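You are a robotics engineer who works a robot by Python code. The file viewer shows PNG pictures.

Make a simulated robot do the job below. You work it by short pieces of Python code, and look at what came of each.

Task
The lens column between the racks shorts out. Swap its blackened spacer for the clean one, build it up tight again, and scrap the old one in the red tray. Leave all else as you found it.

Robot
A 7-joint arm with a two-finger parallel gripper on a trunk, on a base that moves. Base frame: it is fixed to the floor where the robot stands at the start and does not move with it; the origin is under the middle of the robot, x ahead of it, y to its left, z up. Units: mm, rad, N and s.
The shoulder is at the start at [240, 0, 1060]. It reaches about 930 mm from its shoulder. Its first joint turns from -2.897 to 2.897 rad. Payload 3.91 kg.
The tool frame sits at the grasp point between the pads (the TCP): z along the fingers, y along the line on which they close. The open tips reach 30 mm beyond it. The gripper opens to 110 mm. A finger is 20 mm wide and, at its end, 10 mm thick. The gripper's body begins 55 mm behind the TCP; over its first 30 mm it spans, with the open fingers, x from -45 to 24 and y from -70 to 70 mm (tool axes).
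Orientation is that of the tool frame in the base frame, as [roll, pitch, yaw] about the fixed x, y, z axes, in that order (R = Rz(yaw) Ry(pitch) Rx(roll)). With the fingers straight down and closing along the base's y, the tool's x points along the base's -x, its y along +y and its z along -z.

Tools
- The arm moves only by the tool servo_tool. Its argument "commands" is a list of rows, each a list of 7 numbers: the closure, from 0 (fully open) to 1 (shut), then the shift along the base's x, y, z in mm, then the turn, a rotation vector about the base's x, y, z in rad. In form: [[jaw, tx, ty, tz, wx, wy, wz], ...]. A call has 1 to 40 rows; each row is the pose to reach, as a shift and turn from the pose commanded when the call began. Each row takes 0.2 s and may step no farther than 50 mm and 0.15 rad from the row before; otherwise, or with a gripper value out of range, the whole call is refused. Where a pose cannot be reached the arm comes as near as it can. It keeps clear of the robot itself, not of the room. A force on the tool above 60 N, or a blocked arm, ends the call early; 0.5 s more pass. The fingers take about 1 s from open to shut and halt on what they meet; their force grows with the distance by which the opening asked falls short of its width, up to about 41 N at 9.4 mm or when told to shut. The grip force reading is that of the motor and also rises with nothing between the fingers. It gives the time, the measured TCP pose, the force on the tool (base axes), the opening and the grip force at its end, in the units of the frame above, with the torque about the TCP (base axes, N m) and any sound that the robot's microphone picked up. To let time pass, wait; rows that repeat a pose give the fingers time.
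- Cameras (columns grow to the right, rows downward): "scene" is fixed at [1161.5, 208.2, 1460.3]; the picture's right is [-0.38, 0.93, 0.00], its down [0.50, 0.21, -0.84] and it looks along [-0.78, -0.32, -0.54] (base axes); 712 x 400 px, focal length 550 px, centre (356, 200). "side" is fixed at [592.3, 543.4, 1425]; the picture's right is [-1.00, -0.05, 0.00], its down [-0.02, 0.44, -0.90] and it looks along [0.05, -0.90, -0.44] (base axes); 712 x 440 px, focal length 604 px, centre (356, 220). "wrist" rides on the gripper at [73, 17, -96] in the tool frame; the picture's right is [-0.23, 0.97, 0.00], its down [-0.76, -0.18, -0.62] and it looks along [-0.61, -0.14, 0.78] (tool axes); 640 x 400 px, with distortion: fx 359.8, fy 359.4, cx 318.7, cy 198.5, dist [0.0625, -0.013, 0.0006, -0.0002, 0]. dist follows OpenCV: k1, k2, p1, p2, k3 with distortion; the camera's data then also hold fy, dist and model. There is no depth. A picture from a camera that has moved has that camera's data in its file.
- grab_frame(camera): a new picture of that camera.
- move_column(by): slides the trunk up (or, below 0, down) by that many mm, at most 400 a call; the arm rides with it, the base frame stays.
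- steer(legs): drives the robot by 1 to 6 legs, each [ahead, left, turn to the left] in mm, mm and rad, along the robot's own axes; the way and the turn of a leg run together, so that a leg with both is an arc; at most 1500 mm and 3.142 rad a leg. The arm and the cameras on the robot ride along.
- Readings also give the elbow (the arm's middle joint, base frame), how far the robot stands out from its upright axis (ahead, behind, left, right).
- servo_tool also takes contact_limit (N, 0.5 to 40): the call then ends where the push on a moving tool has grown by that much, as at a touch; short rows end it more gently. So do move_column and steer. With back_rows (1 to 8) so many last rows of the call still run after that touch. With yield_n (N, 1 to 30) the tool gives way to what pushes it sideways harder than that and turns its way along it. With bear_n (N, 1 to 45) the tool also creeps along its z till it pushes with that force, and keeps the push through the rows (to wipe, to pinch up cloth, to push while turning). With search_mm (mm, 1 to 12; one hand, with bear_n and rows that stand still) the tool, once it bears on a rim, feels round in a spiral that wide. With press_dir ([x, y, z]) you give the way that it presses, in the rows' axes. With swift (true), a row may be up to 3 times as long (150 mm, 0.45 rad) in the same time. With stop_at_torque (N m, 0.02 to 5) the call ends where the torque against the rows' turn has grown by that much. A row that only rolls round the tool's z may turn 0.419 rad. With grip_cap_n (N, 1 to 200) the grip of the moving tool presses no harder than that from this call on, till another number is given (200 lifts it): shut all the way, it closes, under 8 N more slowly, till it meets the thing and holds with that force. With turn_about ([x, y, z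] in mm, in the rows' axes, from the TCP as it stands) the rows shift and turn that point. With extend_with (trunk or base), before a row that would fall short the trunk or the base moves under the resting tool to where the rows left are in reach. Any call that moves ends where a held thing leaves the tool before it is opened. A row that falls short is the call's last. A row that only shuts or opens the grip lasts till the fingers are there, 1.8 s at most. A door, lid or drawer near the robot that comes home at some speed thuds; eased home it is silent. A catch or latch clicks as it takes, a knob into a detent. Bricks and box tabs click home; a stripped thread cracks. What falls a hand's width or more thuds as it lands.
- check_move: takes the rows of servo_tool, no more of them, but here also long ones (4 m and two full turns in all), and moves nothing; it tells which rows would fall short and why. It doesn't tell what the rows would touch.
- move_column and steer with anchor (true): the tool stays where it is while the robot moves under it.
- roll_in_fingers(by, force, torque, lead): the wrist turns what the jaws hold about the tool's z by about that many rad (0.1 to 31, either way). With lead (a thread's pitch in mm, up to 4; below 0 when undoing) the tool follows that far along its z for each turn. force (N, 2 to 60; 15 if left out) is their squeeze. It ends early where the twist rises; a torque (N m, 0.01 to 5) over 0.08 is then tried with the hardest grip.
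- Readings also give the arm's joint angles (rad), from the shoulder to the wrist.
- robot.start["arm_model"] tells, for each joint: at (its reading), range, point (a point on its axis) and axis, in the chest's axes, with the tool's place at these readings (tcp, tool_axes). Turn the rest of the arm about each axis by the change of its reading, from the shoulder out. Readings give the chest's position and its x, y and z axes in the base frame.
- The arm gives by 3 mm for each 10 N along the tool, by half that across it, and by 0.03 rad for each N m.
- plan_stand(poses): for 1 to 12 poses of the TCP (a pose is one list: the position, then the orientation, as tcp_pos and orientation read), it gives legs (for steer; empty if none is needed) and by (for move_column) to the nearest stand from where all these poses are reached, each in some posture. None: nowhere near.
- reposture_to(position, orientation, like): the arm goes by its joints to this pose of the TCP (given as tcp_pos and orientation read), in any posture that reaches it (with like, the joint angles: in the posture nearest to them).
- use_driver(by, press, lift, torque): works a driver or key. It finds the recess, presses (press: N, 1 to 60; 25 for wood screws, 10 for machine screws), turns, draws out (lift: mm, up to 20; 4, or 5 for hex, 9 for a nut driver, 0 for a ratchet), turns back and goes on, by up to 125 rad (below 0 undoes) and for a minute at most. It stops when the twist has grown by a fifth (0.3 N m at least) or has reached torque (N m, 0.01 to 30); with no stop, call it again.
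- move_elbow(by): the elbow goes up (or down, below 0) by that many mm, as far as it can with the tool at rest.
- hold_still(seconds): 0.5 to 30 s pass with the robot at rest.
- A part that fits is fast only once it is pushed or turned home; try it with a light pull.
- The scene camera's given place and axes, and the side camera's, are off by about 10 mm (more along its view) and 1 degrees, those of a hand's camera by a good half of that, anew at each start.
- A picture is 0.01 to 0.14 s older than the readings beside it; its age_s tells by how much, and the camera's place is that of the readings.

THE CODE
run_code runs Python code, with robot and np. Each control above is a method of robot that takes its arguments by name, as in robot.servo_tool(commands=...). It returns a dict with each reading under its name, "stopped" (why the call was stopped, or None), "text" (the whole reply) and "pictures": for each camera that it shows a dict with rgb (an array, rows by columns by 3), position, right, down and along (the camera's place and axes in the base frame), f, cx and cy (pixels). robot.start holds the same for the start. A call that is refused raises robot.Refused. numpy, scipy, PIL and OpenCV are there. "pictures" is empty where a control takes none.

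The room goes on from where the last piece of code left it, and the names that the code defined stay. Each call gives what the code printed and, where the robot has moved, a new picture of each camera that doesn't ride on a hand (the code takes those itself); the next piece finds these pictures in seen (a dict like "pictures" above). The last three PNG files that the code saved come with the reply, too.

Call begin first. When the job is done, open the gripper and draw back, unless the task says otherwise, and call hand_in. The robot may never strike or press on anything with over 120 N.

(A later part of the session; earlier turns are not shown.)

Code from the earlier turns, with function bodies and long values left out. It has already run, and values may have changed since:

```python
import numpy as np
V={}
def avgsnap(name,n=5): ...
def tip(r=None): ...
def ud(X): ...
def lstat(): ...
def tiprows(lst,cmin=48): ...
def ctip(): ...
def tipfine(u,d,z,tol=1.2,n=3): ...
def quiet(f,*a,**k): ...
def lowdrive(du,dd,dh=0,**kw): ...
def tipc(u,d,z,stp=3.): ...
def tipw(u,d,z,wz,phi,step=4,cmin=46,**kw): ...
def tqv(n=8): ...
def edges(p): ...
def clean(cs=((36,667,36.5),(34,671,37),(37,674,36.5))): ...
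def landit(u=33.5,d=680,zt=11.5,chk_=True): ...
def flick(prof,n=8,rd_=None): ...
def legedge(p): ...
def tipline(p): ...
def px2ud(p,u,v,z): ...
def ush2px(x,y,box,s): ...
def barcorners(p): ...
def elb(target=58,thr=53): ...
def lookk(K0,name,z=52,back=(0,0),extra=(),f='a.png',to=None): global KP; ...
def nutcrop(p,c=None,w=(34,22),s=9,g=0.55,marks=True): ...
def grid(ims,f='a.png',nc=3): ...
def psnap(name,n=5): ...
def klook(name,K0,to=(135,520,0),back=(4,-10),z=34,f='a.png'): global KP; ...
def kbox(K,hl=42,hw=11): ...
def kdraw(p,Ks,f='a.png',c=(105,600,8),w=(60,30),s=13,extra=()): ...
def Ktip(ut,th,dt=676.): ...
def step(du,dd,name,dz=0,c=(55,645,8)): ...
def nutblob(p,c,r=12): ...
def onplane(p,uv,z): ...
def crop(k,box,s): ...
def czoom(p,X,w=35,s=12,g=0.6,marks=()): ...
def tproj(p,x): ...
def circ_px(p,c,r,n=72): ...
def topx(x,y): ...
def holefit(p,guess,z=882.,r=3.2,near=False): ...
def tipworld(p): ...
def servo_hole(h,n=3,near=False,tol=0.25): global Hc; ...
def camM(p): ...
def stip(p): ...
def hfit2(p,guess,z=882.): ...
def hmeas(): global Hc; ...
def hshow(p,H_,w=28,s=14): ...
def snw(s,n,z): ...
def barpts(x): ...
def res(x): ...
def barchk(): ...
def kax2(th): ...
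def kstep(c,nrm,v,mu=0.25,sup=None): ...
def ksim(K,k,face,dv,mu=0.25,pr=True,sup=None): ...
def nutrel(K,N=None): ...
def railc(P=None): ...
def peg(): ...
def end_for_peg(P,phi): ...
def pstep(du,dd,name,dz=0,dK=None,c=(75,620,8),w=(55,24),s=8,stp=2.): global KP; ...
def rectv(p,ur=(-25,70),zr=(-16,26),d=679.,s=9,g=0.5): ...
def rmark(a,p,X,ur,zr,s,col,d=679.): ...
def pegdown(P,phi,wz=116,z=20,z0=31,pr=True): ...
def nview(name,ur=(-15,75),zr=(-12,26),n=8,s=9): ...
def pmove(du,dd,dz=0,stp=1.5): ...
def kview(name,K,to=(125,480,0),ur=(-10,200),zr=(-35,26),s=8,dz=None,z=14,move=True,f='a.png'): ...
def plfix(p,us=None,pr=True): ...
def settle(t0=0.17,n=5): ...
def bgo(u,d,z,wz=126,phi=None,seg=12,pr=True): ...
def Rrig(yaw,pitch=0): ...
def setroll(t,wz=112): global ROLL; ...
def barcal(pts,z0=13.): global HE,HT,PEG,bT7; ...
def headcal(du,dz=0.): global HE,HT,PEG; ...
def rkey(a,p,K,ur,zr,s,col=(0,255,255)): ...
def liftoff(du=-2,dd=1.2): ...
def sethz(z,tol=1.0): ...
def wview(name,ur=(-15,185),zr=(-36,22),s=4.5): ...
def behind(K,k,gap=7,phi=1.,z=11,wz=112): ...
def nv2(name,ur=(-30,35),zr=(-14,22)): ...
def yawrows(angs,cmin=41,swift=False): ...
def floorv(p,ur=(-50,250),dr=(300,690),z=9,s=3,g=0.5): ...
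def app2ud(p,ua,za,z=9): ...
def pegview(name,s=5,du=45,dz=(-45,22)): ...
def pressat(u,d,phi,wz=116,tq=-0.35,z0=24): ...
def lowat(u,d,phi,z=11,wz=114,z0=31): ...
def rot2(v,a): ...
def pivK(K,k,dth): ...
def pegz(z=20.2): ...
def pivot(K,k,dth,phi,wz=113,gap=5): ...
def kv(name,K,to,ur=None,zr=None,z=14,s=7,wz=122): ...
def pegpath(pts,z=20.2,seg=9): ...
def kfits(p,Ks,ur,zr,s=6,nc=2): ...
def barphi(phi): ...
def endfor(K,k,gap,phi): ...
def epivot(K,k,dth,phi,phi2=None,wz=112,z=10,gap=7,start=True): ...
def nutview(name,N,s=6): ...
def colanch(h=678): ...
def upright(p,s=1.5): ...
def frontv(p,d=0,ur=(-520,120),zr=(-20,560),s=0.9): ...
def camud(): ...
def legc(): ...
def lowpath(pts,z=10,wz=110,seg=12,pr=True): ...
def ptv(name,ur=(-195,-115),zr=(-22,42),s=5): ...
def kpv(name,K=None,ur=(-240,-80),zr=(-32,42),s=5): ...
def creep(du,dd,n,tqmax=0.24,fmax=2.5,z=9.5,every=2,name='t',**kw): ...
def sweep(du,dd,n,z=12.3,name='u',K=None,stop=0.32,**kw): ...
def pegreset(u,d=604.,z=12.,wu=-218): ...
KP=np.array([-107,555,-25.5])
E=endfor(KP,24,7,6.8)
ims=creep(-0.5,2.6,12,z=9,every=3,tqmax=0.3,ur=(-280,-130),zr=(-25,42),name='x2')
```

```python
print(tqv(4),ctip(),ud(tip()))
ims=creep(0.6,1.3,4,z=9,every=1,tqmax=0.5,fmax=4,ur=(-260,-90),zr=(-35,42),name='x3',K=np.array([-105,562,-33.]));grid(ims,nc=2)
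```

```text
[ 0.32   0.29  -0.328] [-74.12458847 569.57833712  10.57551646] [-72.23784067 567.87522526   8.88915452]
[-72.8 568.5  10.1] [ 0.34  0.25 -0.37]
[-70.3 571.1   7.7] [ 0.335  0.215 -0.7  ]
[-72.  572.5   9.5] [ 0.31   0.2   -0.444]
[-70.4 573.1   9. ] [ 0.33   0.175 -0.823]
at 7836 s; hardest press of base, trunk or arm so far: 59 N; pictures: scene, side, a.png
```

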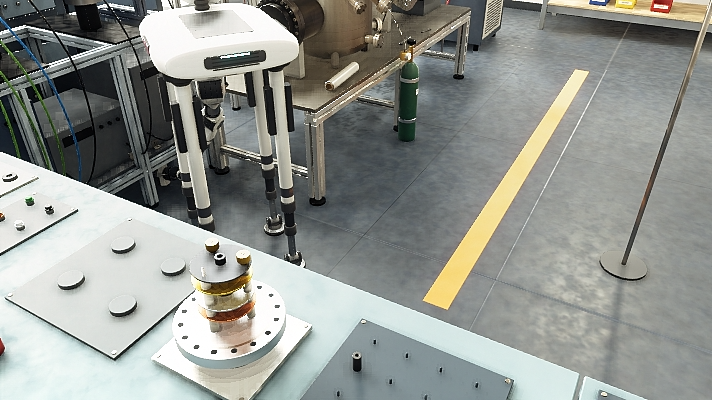

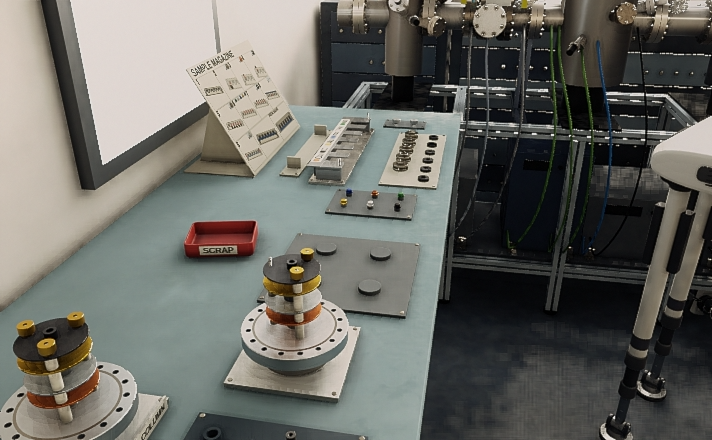

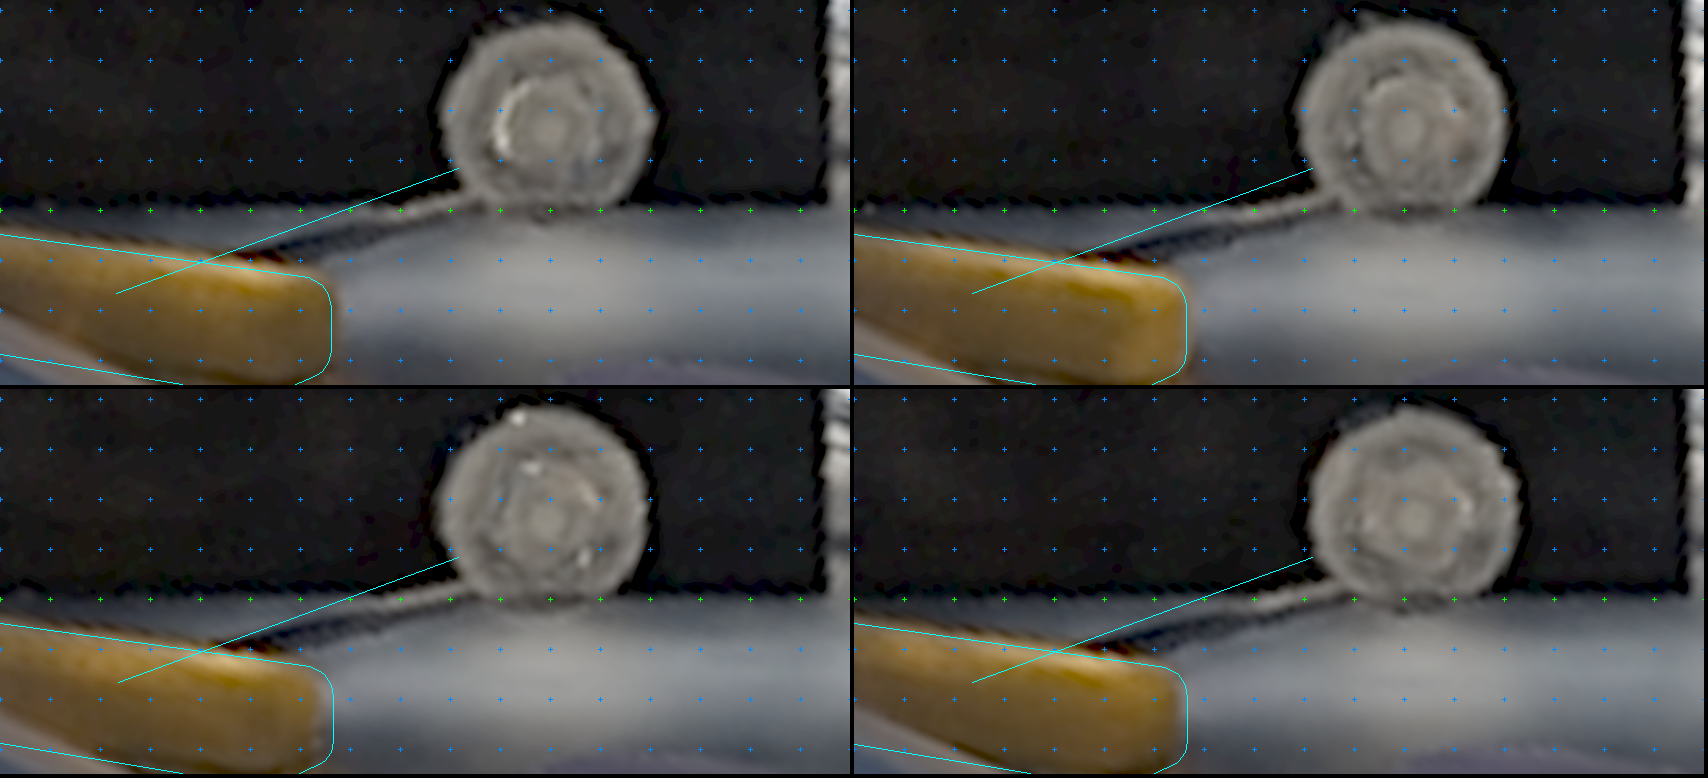

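```python
K_=np.array([-103,564,-35.]);ims=[kpv('x4',K_,ur=(-160,-10),zr=(-35,25),s=5.5)]
ims+=creep(0,1.6,6,z=9,every=2,tqmax=0.5,fmax=4,ur=(-260,-110),zr=(-25,42),name='x5',K=K_);ims.append(kpv('x6',K_,ur=(-160,-10),zr=(-35,25),s=5.5));grid(ims,nc=2)
```

```text
[-72.  576.3   9.6] [ 0.31   0.085 -0.619]
[-72.8 577.1   9.6] [ 0.3    0.    -0.117]
[-73.2 578.1   9.4] [ 0.325  0.05  -0.525]
[-71.6 580.2   8.7] [0.335 0.08  0.272]
[-71.8 582.3   9.8] [0.335 0.12  0.519]
[-71.5 582.3   9. ] [ 0.32   0.15  -0.435]
at 7850 s; hardest press of base, trunk or arm so far: 59 N; pictures: scene, side, a.png
```

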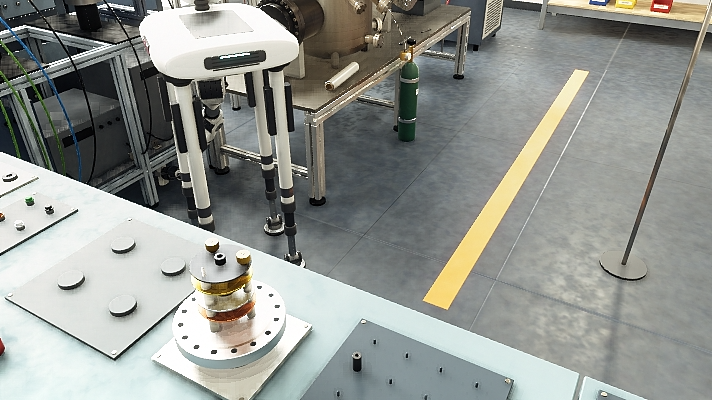

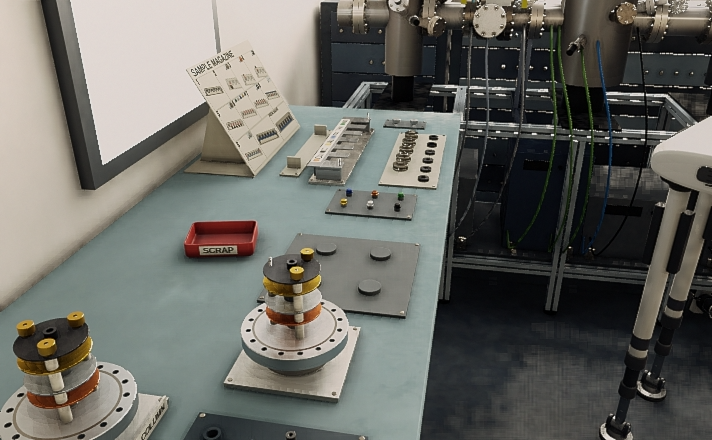

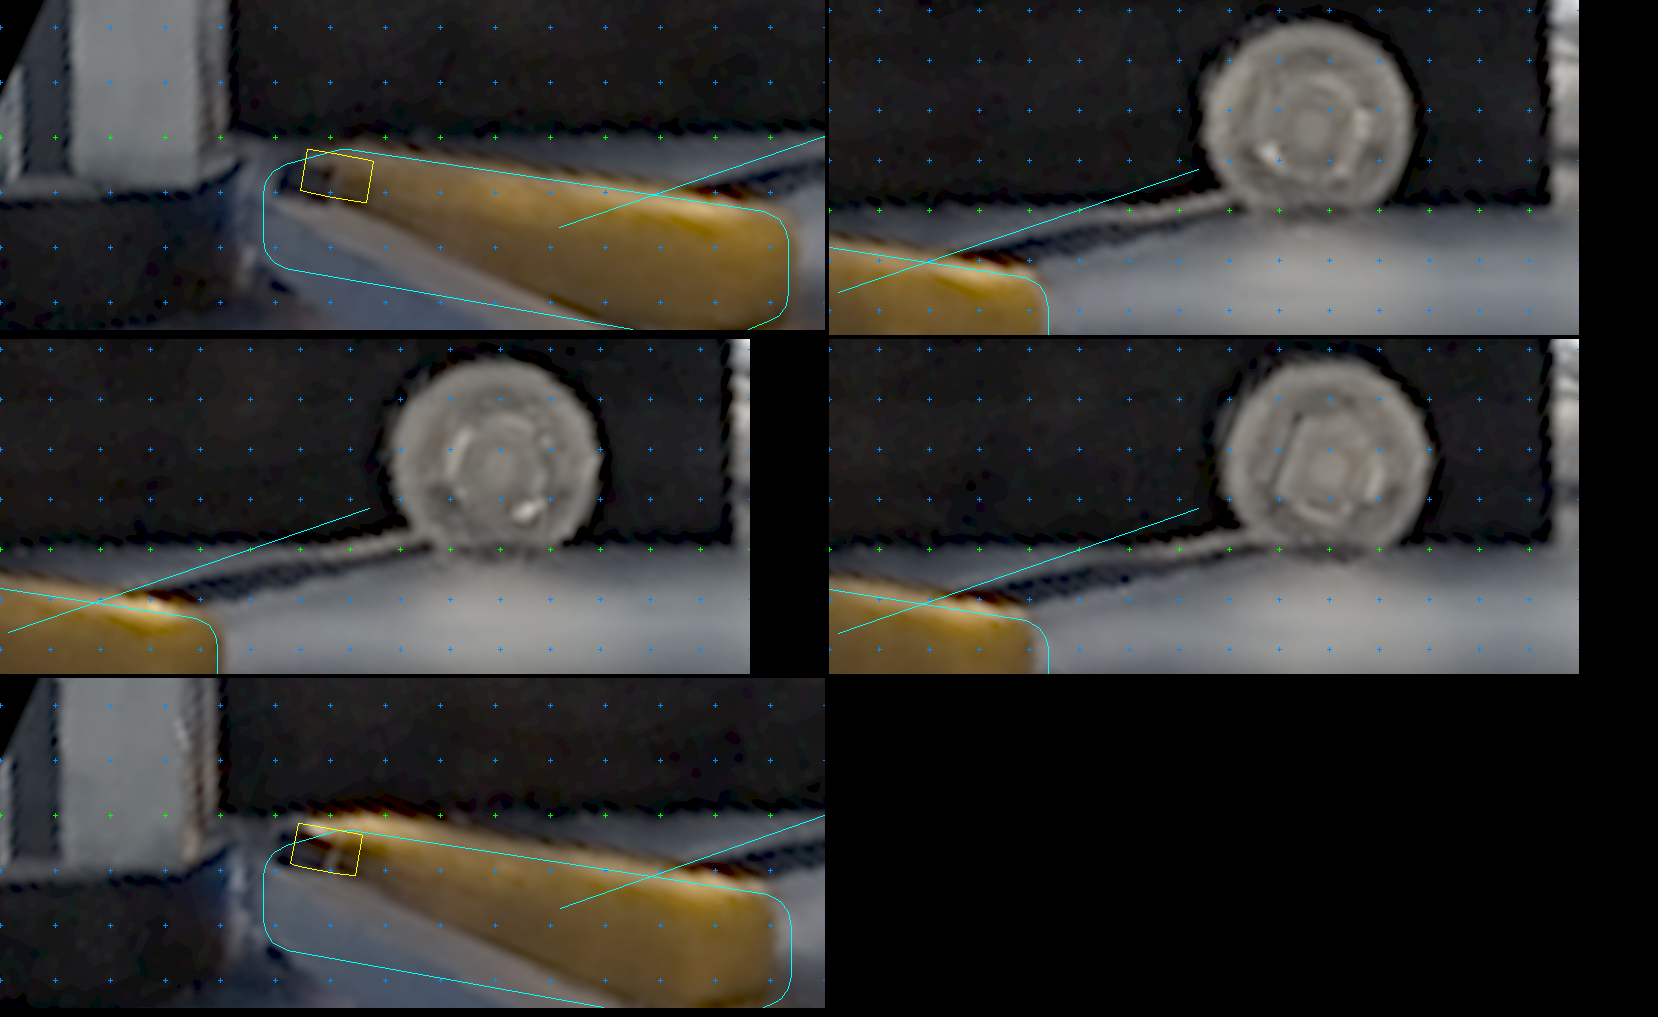

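```python
import inspect
lstat()
```

```text
q [ 0.19  0.83 -2.3   0.8  -1.71 -0.84 -1.4 ] h 675.0 clr 50 base [  76. -611.] el [-238. -232.  414.] wr [-194.2  -37.1  111.9] phi 6.87 pitch -9.93 tip [-71.5 582.3   9. ]
at 7850 s; hardest press of base, trunk or arm so far: 59 N; pictures: none, as the robot has not moved
```

```python
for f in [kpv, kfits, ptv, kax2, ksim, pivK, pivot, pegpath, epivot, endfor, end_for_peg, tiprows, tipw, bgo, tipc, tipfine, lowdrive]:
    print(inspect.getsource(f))
im=kpv('n0',None)
print(type(im), getattr(im,'shape',None))
```

```text
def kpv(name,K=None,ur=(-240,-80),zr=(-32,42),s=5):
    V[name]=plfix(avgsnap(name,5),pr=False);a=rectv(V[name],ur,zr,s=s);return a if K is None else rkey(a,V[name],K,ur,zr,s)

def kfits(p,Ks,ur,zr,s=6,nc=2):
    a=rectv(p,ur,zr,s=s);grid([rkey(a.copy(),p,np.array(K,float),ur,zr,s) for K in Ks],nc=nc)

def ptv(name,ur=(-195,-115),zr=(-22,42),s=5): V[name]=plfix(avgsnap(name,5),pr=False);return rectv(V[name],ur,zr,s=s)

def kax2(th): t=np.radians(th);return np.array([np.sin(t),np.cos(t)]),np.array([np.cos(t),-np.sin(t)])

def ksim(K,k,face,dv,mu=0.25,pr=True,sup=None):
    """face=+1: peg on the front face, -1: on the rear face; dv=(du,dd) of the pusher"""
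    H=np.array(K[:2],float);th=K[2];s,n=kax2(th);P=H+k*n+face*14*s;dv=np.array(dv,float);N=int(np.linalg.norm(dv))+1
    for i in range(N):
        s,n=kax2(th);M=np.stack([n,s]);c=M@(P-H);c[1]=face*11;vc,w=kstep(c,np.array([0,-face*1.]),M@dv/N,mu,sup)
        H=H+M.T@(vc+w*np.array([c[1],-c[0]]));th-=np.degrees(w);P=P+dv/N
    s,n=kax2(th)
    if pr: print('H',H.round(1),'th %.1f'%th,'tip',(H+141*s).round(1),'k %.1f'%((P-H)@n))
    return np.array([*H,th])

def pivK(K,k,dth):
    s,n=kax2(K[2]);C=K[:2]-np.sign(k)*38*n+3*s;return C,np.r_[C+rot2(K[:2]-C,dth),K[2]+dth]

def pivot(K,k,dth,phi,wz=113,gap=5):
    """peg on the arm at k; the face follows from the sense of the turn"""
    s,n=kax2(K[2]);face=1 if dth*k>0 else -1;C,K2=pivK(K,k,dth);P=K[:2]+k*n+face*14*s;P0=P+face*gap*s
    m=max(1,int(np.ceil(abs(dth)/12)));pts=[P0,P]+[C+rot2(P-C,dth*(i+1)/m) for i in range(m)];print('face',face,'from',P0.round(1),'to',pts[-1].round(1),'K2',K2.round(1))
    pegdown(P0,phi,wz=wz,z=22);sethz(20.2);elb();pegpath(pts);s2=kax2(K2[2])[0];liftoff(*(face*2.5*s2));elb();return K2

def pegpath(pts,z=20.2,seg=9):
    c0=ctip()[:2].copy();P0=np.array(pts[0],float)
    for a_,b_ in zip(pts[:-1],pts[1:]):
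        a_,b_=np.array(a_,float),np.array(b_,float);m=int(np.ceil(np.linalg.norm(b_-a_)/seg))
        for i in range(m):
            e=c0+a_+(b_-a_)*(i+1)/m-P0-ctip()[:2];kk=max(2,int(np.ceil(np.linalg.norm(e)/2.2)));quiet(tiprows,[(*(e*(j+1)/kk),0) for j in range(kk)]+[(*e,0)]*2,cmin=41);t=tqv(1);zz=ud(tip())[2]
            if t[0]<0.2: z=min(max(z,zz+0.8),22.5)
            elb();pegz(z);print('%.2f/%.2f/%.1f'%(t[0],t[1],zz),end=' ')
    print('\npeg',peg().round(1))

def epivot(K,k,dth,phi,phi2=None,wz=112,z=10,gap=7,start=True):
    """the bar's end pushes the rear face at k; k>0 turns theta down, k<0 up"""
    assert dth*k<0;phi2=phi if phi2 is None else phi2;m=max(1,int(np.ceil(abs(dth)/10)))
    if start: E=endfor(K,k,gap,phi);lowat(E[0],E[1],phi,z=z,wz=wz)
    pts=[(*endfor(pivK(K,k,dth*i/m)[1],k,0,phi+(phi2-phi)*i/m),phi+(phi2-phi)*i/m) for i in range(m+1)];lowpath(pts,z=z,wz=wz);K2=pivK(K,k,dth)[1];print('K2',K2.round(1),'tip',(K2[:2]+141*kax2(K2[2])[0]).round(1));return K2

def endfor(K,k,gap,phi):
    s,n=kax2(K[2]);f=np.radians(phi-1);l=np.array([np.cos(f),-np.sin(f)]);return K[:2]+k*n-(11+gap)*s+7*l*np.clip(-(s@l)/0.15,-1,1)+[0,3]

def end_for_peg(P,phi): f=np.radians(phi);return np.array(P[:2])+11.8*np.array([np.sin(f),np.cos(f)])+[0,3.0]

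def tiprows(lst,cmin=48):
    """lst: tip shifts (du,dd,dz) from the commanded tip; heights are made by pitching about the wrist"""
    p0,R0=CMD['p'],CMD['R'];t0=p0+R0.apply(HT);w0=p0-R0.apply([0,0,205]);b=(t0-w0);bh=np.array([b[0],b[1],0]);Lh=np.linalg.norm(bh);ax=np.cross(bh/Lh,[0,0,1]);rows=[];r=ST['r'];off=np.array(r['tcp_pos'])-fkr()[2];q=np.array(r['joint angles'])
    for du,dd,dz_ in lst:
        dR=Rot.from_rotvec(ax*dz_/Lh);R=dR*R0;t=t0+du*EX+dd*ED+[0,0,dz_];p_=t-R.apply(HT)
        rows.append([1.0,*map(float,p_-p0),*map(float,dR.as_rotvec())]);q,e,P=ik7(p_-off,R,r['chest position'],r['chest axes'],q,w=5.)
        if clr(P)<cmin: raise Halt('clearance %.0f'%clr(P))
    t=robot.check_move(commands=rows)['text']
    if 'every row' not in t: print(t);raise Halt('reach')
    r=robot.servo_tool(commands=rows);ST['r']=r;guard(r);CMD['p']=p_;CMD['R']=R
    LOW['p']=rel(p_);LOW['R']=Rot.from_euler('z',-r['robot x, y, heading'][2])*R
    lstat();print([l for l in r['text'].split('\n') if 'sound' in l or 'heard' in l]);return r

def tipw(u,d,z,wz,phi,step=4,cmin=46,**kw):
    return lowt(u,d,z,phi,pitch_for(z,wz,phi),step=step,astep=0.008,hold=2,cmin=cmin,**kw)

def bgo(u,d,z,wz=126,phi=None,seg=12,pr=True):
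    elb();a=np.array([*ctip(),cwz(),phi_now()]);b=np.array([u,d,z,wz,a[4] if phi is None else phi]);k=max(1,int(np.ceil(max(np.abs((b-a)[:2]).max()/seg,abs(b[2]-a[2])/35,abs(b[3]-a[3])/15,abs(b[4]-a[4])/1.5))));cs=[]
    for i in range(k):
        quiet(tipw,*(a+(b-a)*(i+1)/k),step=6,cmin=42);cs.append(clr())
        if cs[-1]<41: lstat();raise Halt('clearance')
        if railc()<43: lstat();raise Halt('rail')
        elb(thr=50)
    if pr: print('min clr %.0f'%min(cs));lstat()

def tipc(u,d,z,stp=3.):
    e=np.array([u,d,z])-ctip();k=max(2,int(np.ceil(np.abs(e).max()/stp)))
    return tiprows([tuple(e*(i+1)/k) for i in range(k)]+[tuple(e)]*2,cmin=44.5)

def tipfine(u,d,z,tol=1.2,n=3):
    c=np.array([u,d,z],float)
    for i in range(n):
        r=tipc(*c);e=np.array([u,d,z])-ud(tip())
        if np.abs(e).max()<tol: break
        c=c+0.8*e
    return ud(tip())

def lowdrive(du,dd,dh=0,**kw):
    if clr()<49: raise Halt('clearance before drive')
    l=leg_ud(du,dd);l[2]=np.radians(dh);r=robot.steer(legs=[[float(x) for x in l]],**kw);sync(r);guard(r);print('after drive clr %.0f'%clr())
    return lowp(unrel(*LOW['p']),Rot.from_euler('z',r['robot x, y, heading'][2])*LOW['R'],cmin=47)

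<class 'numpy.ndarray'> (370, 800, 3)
at 7850 s; hardest press of base, trunk or arm so far: 59 N; pictures: none, as the robot has not moved
```

```python
a=rectv(V['n0'],(-280,0),(-40,60),s=6);grid([a],nc=1)
from PIL import Image
Image.fromarray(np.clip(V['n0']['rgb'],0,255).astype('uint8')).resize((1280,800),Image.BICUBIC).save('b.png')
print(ud(V['n0']['position']))
```

```text
[-96.65757378  52.05452363 130.7       ]
at 7850 s; hardest press of base, trunk or arm so far: 59 N; pictures: a.png, b.png
```

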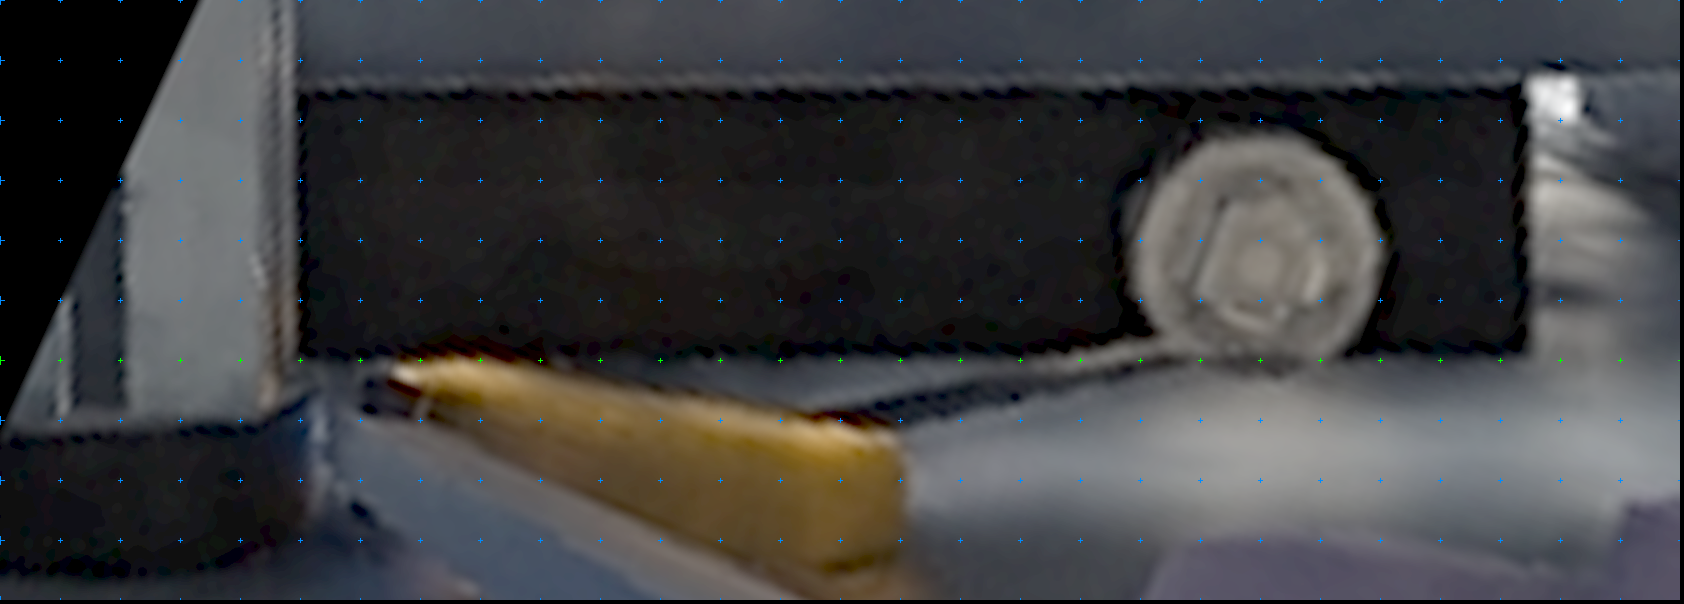

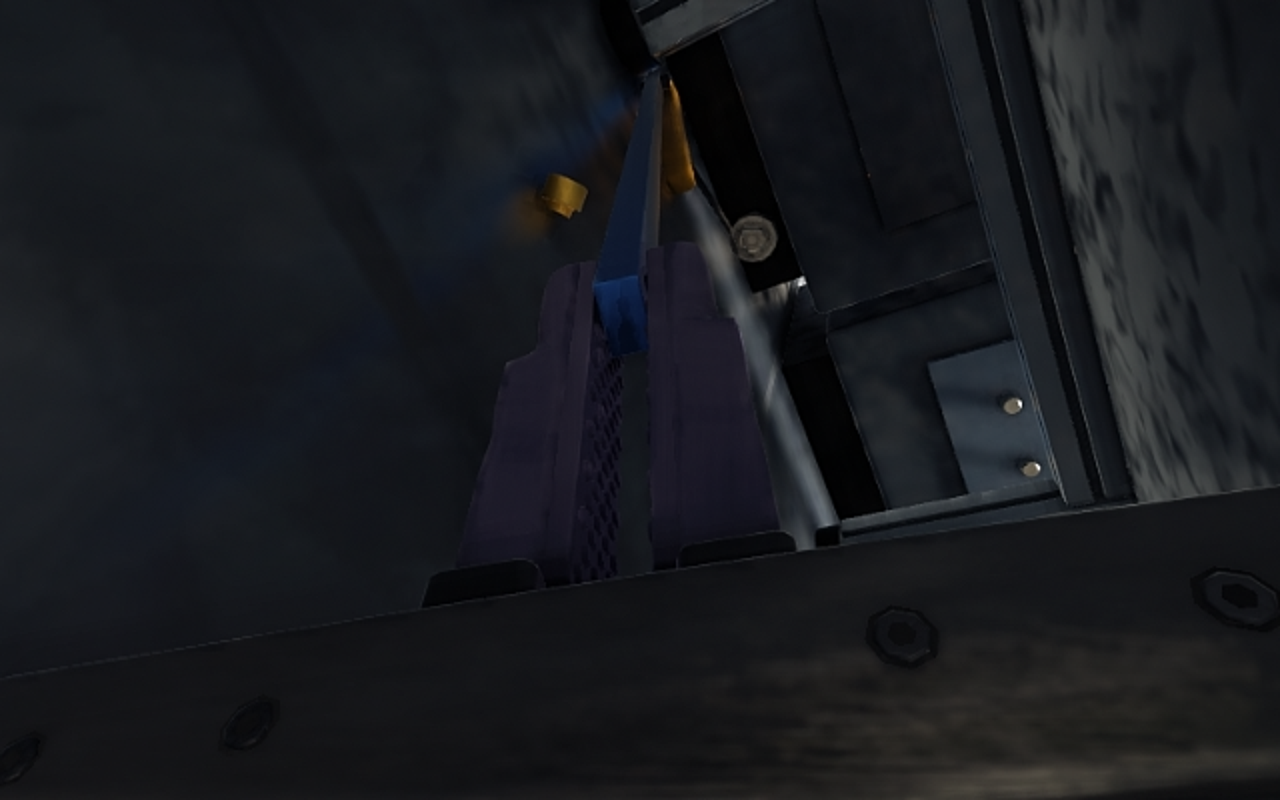

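```python
print(tqv(2),railc(),legc())
ims=creep(-1.8,3.2,8,tqmax=0.25,ur=(-280,-40),zr=(-40,45),s=3.5)
grid(ims,nc=2);lstat();print(railc(),legc())
```

```text
[0.345 0.155 0.024] 66.99221194156658 46.66643552366642
[-75.8 587.9  10.8] [0.305 0.09  0.562]
[-73.5 589.1   9.2] [ 0.3    0.215 -0.084]
[-73.9 593.    9.4] [ 0.315  0.32  -0.737]
q [ 0.12  0.85 -2.36  0.73 -1.62 -0.88 -1.36] h 672.6 clr 53 base [  76. -611.] el [-229. -216.  417.] wr [-197.1  -25.9  109.9] phi 6.77 pitch -9.76 tip [-75.4 594.    8.9]
57.87456750736974 52.06858537144722
at 7858 s; hardest press of base, trunk or arm so far: 59 N; pictures: scene, side, a.png
```

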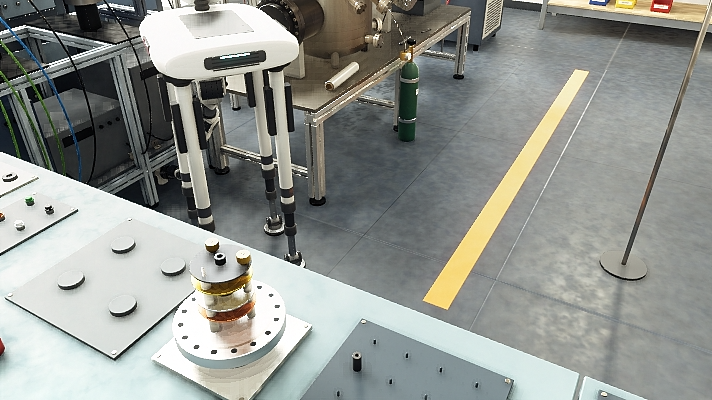

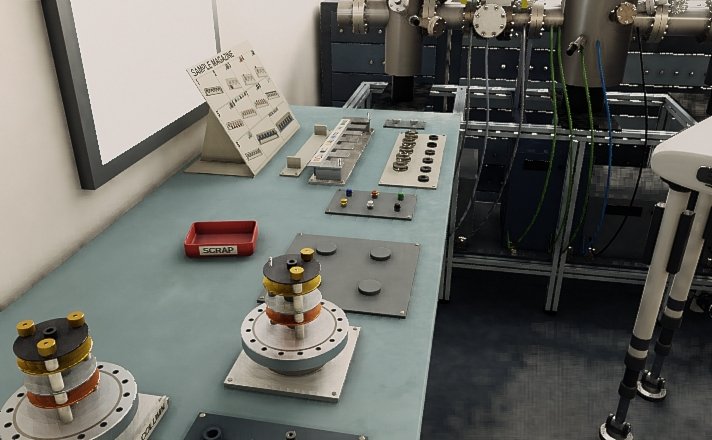

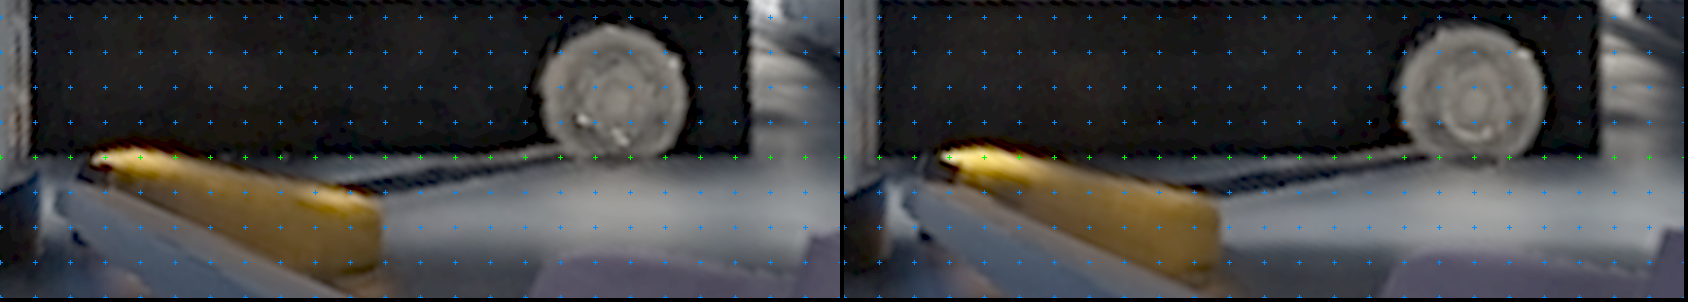

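```python
quiet(tiprows,[(1,0,0),(2,0,0),(2,0,0)],cmin=41);print(tqv(2))
ims=creep(0.3,3.4,7,tqmax=0.3,ur=(-280,-40),zr=(-40,45),s=3.5)
grid(ims,nc=2);lstat();print(railc(),legc())
```

```text
[0.285 0.    0.76 ]
[-75.9 596.5   9.6] [0.325 0.055 0.064]
[-72.8 600.6   9.2] [ 0.3    0.135 -0.196]
[-73.1 602.7  10.6] [ 0.295  0.26  -0.445]
[-74.1 607.6   9.4] [0.32  0.225 0.06 ]
[-75.7 609.8   9.7] [ 0.275  0.08  -0.098]
[-75.9 614.5   9. ] [ 0.32   0.105 -0.036]
Traceback (most recent call last):
  File "code706", line 2, in <module>
    ims=creep(0.3,3.4,7,tqmax=0.3,ur=(-280,-40),zr=(-40,45),s=3.5)
  File "code692", line 8, in creep
    if railc()<42 or legc()<42: raise Halt('frame')
                                ^^^^^^^^^^^^^^^^^^^
Halt: frame
at 7875 s; hardest press of base, trunk or arm so far: 59 N; pictures: scene, side
```

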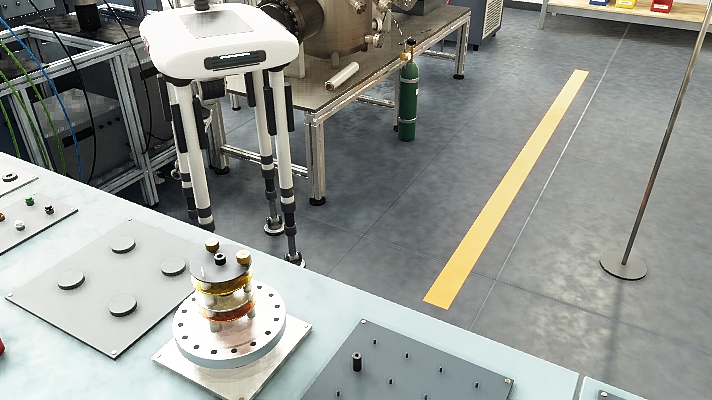

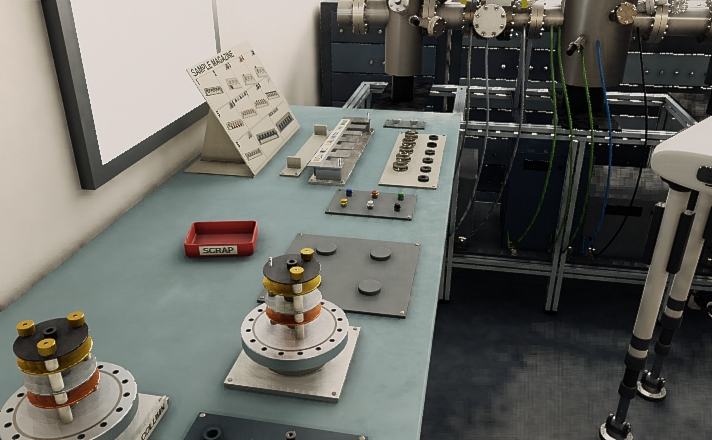

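```python
print(railc(),legc(),tqv(2));lstat()
a=kpv('n1',np.array([-95,600,-56.]),ur=(-280,-30),zr=(-45,45),s=6);grid([a],nc=1);print(ud(V['n1']['position']))
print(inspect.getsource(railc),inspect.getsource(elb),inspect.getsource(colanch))
```

```text
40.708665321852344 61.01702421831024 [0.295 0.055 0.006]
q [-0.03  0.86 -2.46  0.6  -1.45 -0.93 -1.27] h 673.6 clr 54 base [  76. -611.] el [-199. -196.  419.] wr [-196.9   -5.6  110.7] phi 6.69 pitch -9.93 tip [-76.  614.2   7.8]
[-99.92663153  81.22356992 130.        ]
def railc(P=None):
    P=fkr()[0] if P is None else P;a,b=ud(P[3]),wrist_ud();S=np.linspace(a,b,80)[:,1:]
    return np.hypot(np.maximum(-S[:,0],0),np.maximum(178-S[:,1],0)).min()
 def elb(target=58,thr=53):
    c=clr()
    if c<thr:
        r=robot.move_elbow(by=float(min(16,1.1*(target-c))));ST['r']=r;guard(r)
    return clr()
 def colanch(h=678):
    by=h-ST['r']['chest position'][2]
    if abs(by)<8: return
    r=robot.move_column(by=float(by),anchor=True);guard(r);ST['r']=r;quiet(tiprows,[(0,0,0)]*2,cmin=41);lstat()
at 7876 s; hardest press of base, trunk or arm so far: 59 N; pictures: scene, side, a.png
```

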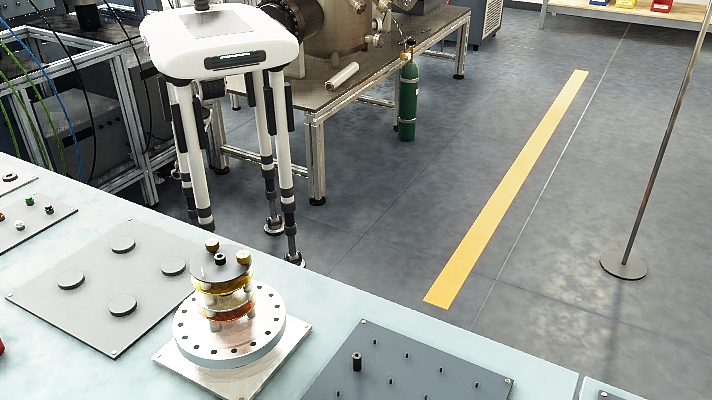

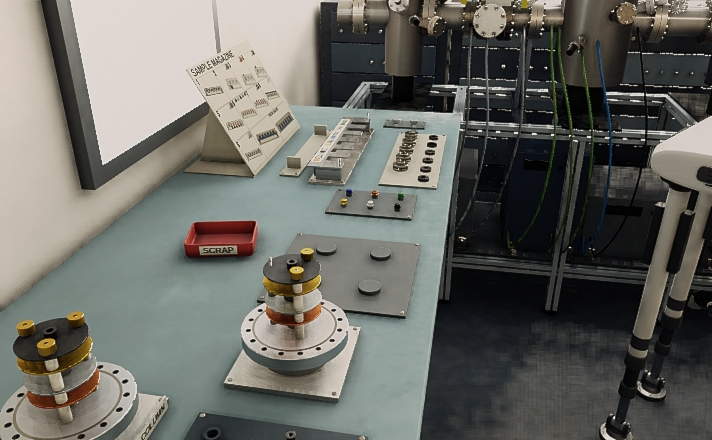

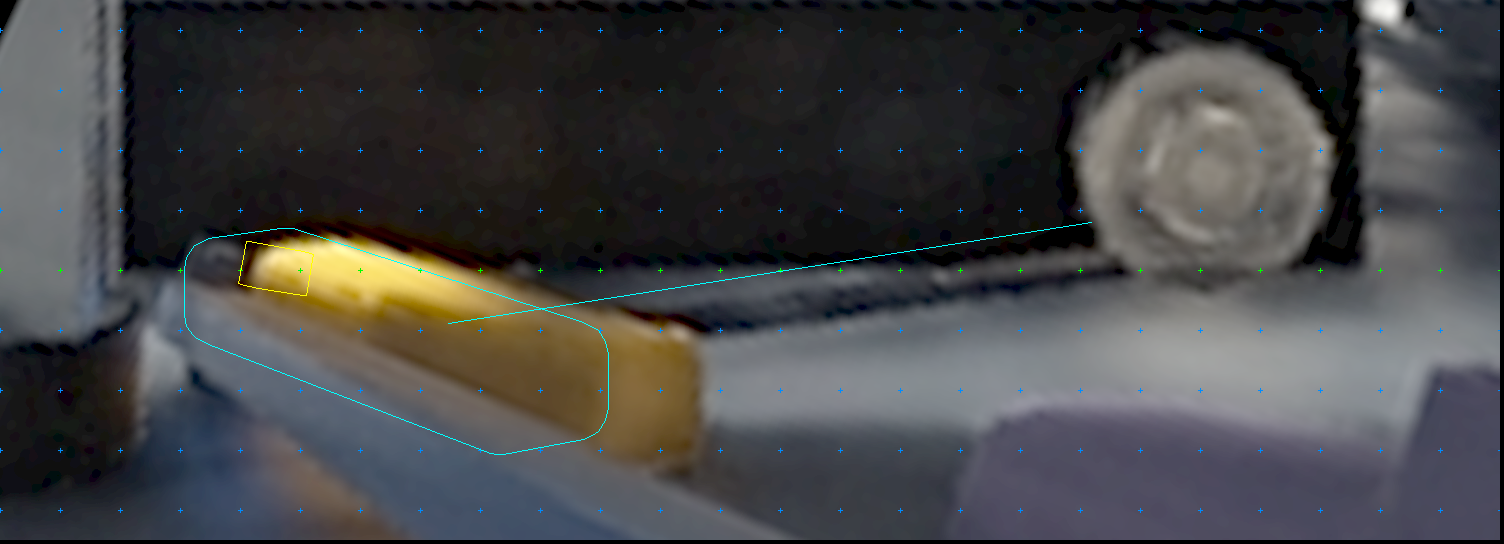

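```python
headcal(8.5)
quiet(tiprows,[(0,-1.5,0.7),(0,-3,1.5),(0,-3,1.5)],cmin=41);print(ud(tip()),railc())
ims=creep(-3.2,0.0,8,tqmax=0.28,every=2,ur=(-290,-50),zr=(-40,45),s=3.5)
grid(ims,nc=2);lstat();print(railc(),legc())
```

```text
[-67.69831028 610.4953259   12.23916738] 42.826730575572554
[-68.6 609.8  11.5] [ 0.295  0.14  -0.055]
[-69.6 610.1  10.7] [0.285 0.275 0.11 ]
[-72.1 609.2  10.4] [ 0.31   0.335 -0.318]
q [-0.02  0.87 -2.48  0.6  -1.46 -0.94 -1.25] h 673.0 clr 54 base [  76. -611.] el [-203. -196.  420.] wr [-206.4   -8.5  110.5] phi 7.03 pitch -9.92 tip [-73.4 609.8   9.5]
42.381264709843876 67.06739433885926
at 7884 s; hardest press of base, trunk or arm so far: 59 N; pictures: scene, side, a.png
```

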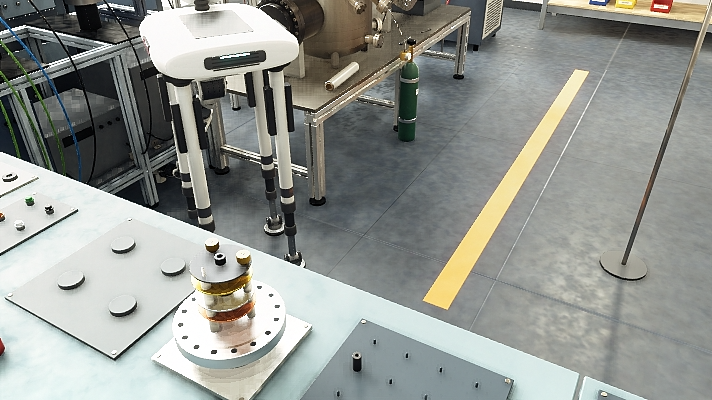

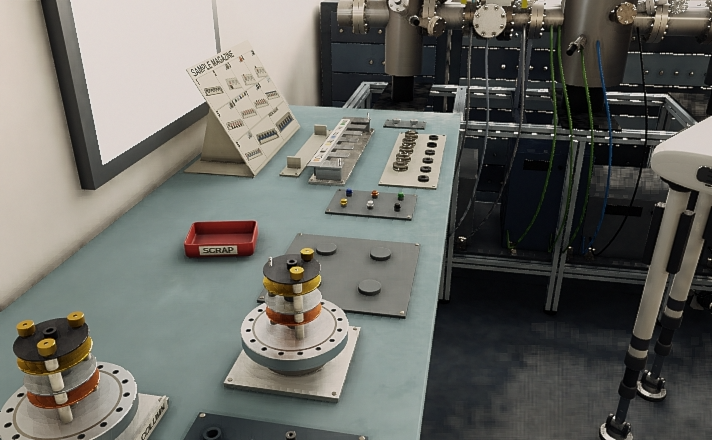

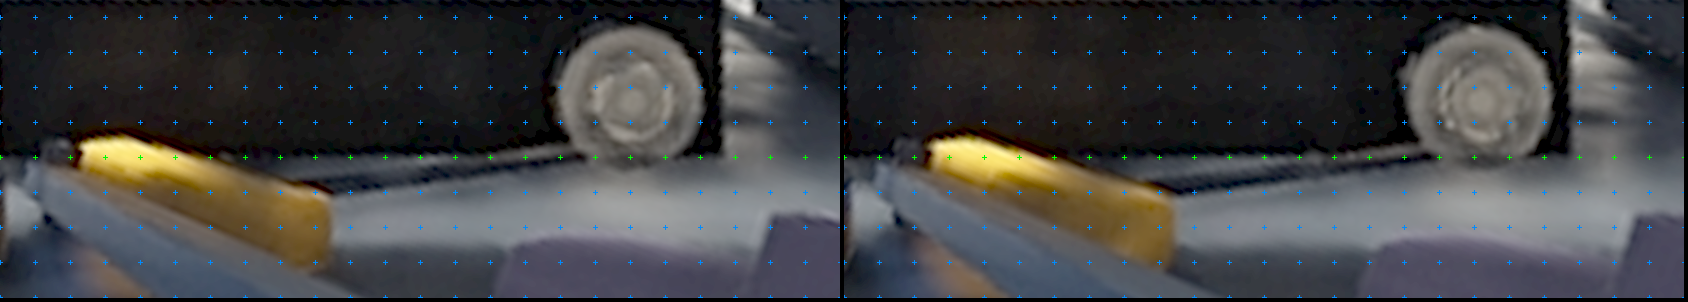

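```python
quiet(tiprows,[(2,-1,0),(4,-3,0),(6,-8,1),(6,-16,2),(4,-26,2),(2,-36,2),(0,-46,2),(-3,-56,2),(-3,-56,2)],cmin=41);elb();print(tqv(2));lstat()
V['n2']=plfix(avgsnap('n2',6));kfits(V['n2'],[(-105,598,-54),(-107,597,-53)],(-280,-30),(-50,42),s=6,nc=1);print(legc(),railc())
```

```text
[0.295 0.025 0.529]
q [ 0.3   0.85 -2.38  0.9  -1.69 -0.87 -1.45] h 675.4 clr 53 base [  76. -611.] el [-261. -247.  419.] wr [-206.8  -64.5  110. ] phi 6.63 pitch -9.87 tip [-78.1 554.9   9.5]
plinth 1.8 from 18 of 25, u -256..-58
59.370594703623354 90.12697620794076
at 7887 s; hardest press of base, trunk or arm so far: 59 N; pictures: scene, side, a.png
```

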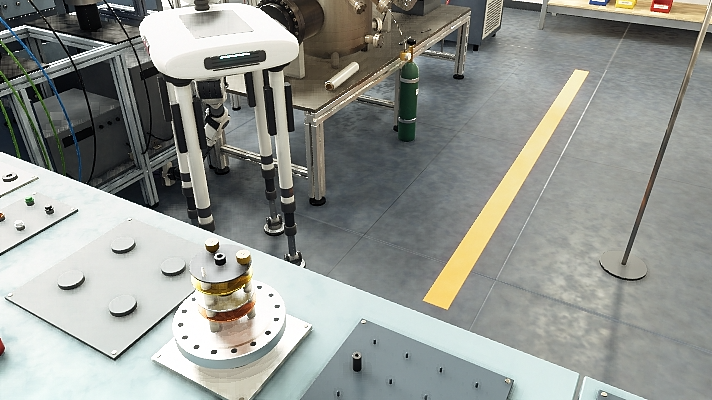

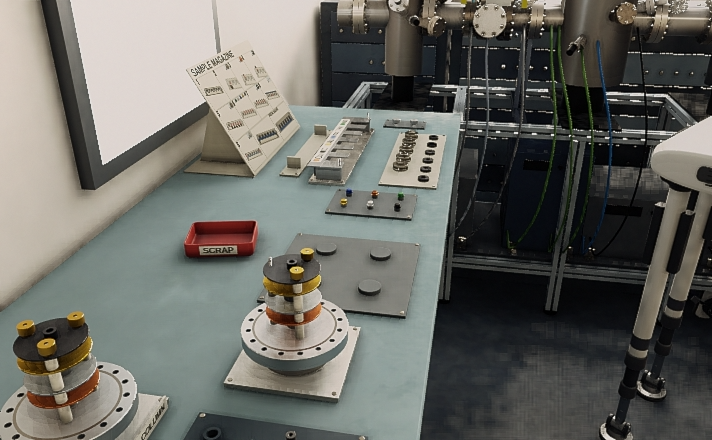

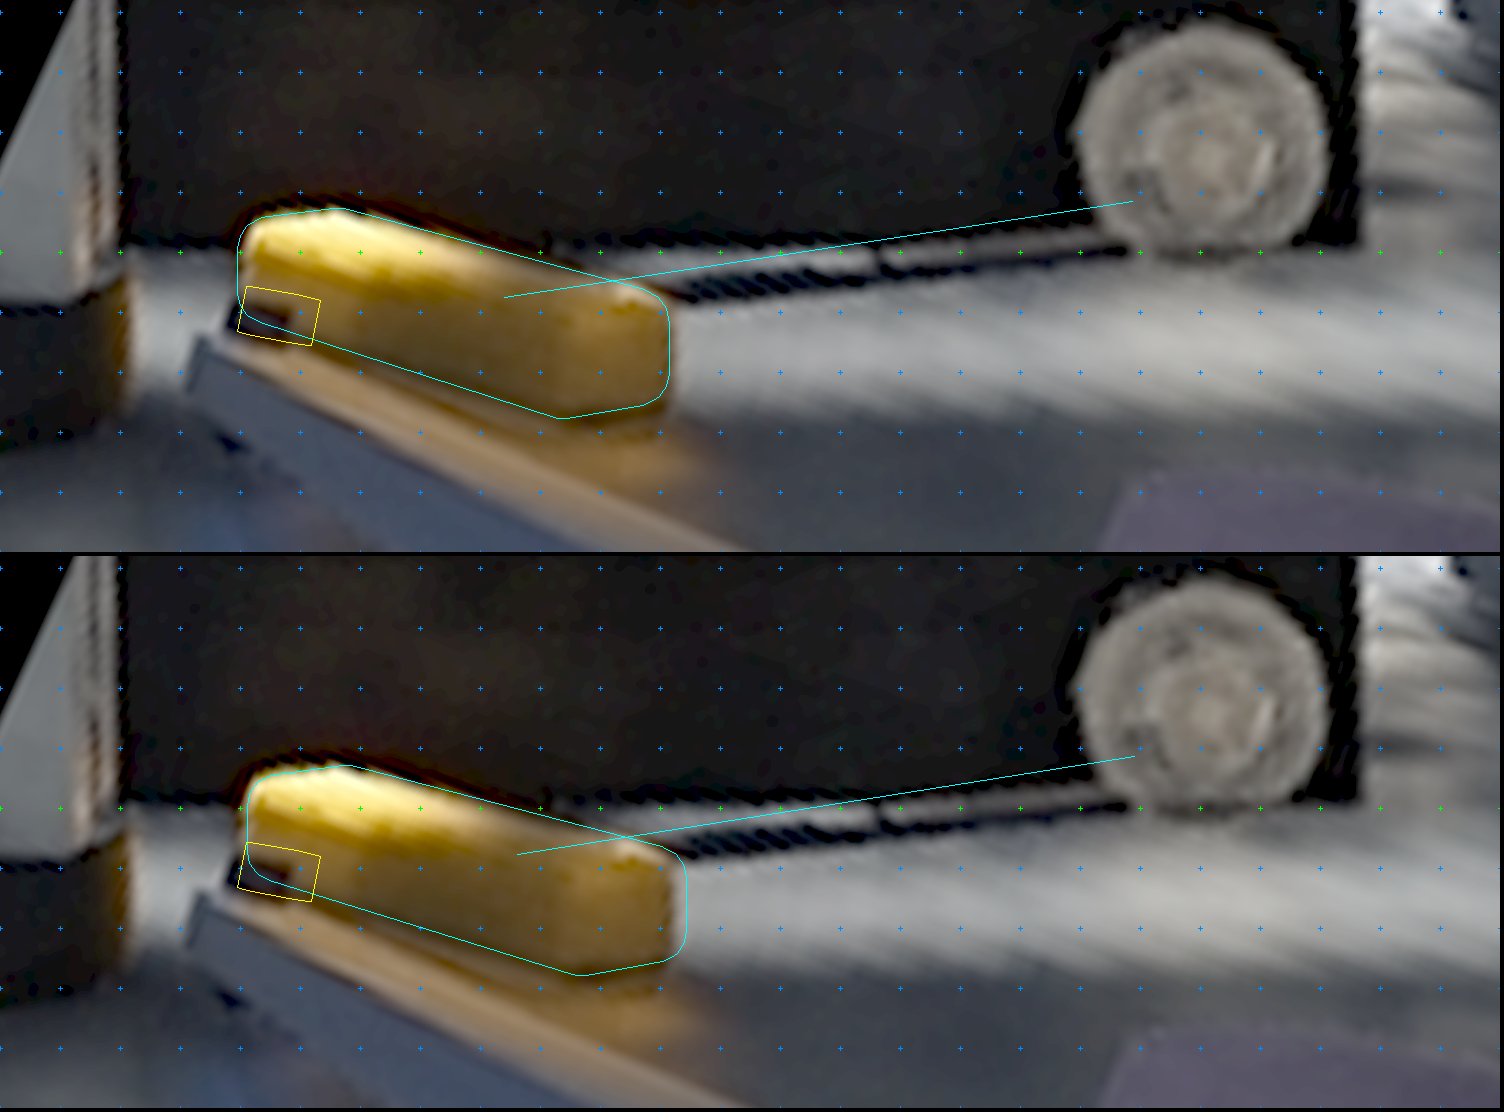

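```python
headcal(3,-1)
def swingK(K,dth):
    T=K[:2]+139*kax2(K[2])[0];th=K[2]+dth;return np.r_[T-139*kax2(th)[0],th]
def swing(K,k,dth,phi,phi2=None,z=10,gap=6,wz=110,start=True,lift=False):
    phi2=phi if phi2 is None else phi2;m=max(1,int(np.ceil(abs(dth)/5)))
    if start:
        E=endfor(K,k,gap,phi)
        if lift: lowat(E[0],E[1],phi,z=z,wz=wz)
        else: lowpath([(E[0],E[1],phi)],z=z,wz=wz,pr=False)
    pts=[(*endfor(swingK(K,dth*i/m),k,-2*(i>0),phi+(phi2-phi)*i/m),phi+(phi2-phi)*i/m) for i in range(m+1)];print(np.round(pts));lowpath(pts,z=z,wz=wz,seg=7)
    K2=swingK(K,dth);print('K2',K2.round(1));return K2
K=np.array([-105,598,-54.])
K2=swing(K,-30,16,4.5,3.)
a=kpv('n3',K2,ur=(-290,-40),zr=(-50,42),s=6);grid([a],nc=1);print(legc(),railc())
```

```text
q [ 0.26  0.86 -2.39  0.86 -1.63 -0.89 -1.44] h 675.7 clr 54 base [  76. -611.] el [-255. -242.  420.] wr [-211.6  -58.2  110.6] phi 4.72 pitch -9.77 tip [-100.3  565.    11. ]
[[-107.  570.    4.]
 [-116.  564.    4.]
 [-125.  558.    4.]
 [-134.  552.    3.]
 [-143.  547.    3.]]
0.34/0.32/11 0.35/0.31/12 0.29/0.29/9 0.30/0.17/10 0.33/0.20/11 0.33/0.27/10 0.30/0.24/10 0.31/0.27/10 0.36/0.26/11 
q [ 0.35  0.89 -2.45  0.92 -1.62 -0.91 -1.46] h 672.1 clr 56 base [  76. -611.] el [-278. -256.  424.] wr [-236.6  -80.6  110.6] phi 2.93 pitch -9.76 tip [-144.8  545.7   11. ]
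K2 [-131.9  570.2  -38. ]
95.02564900356543 103.28640676074419
at 7913 s; hardest press of base, trunk or arm so far: 59 N; pictures: scene, side, a.png
```

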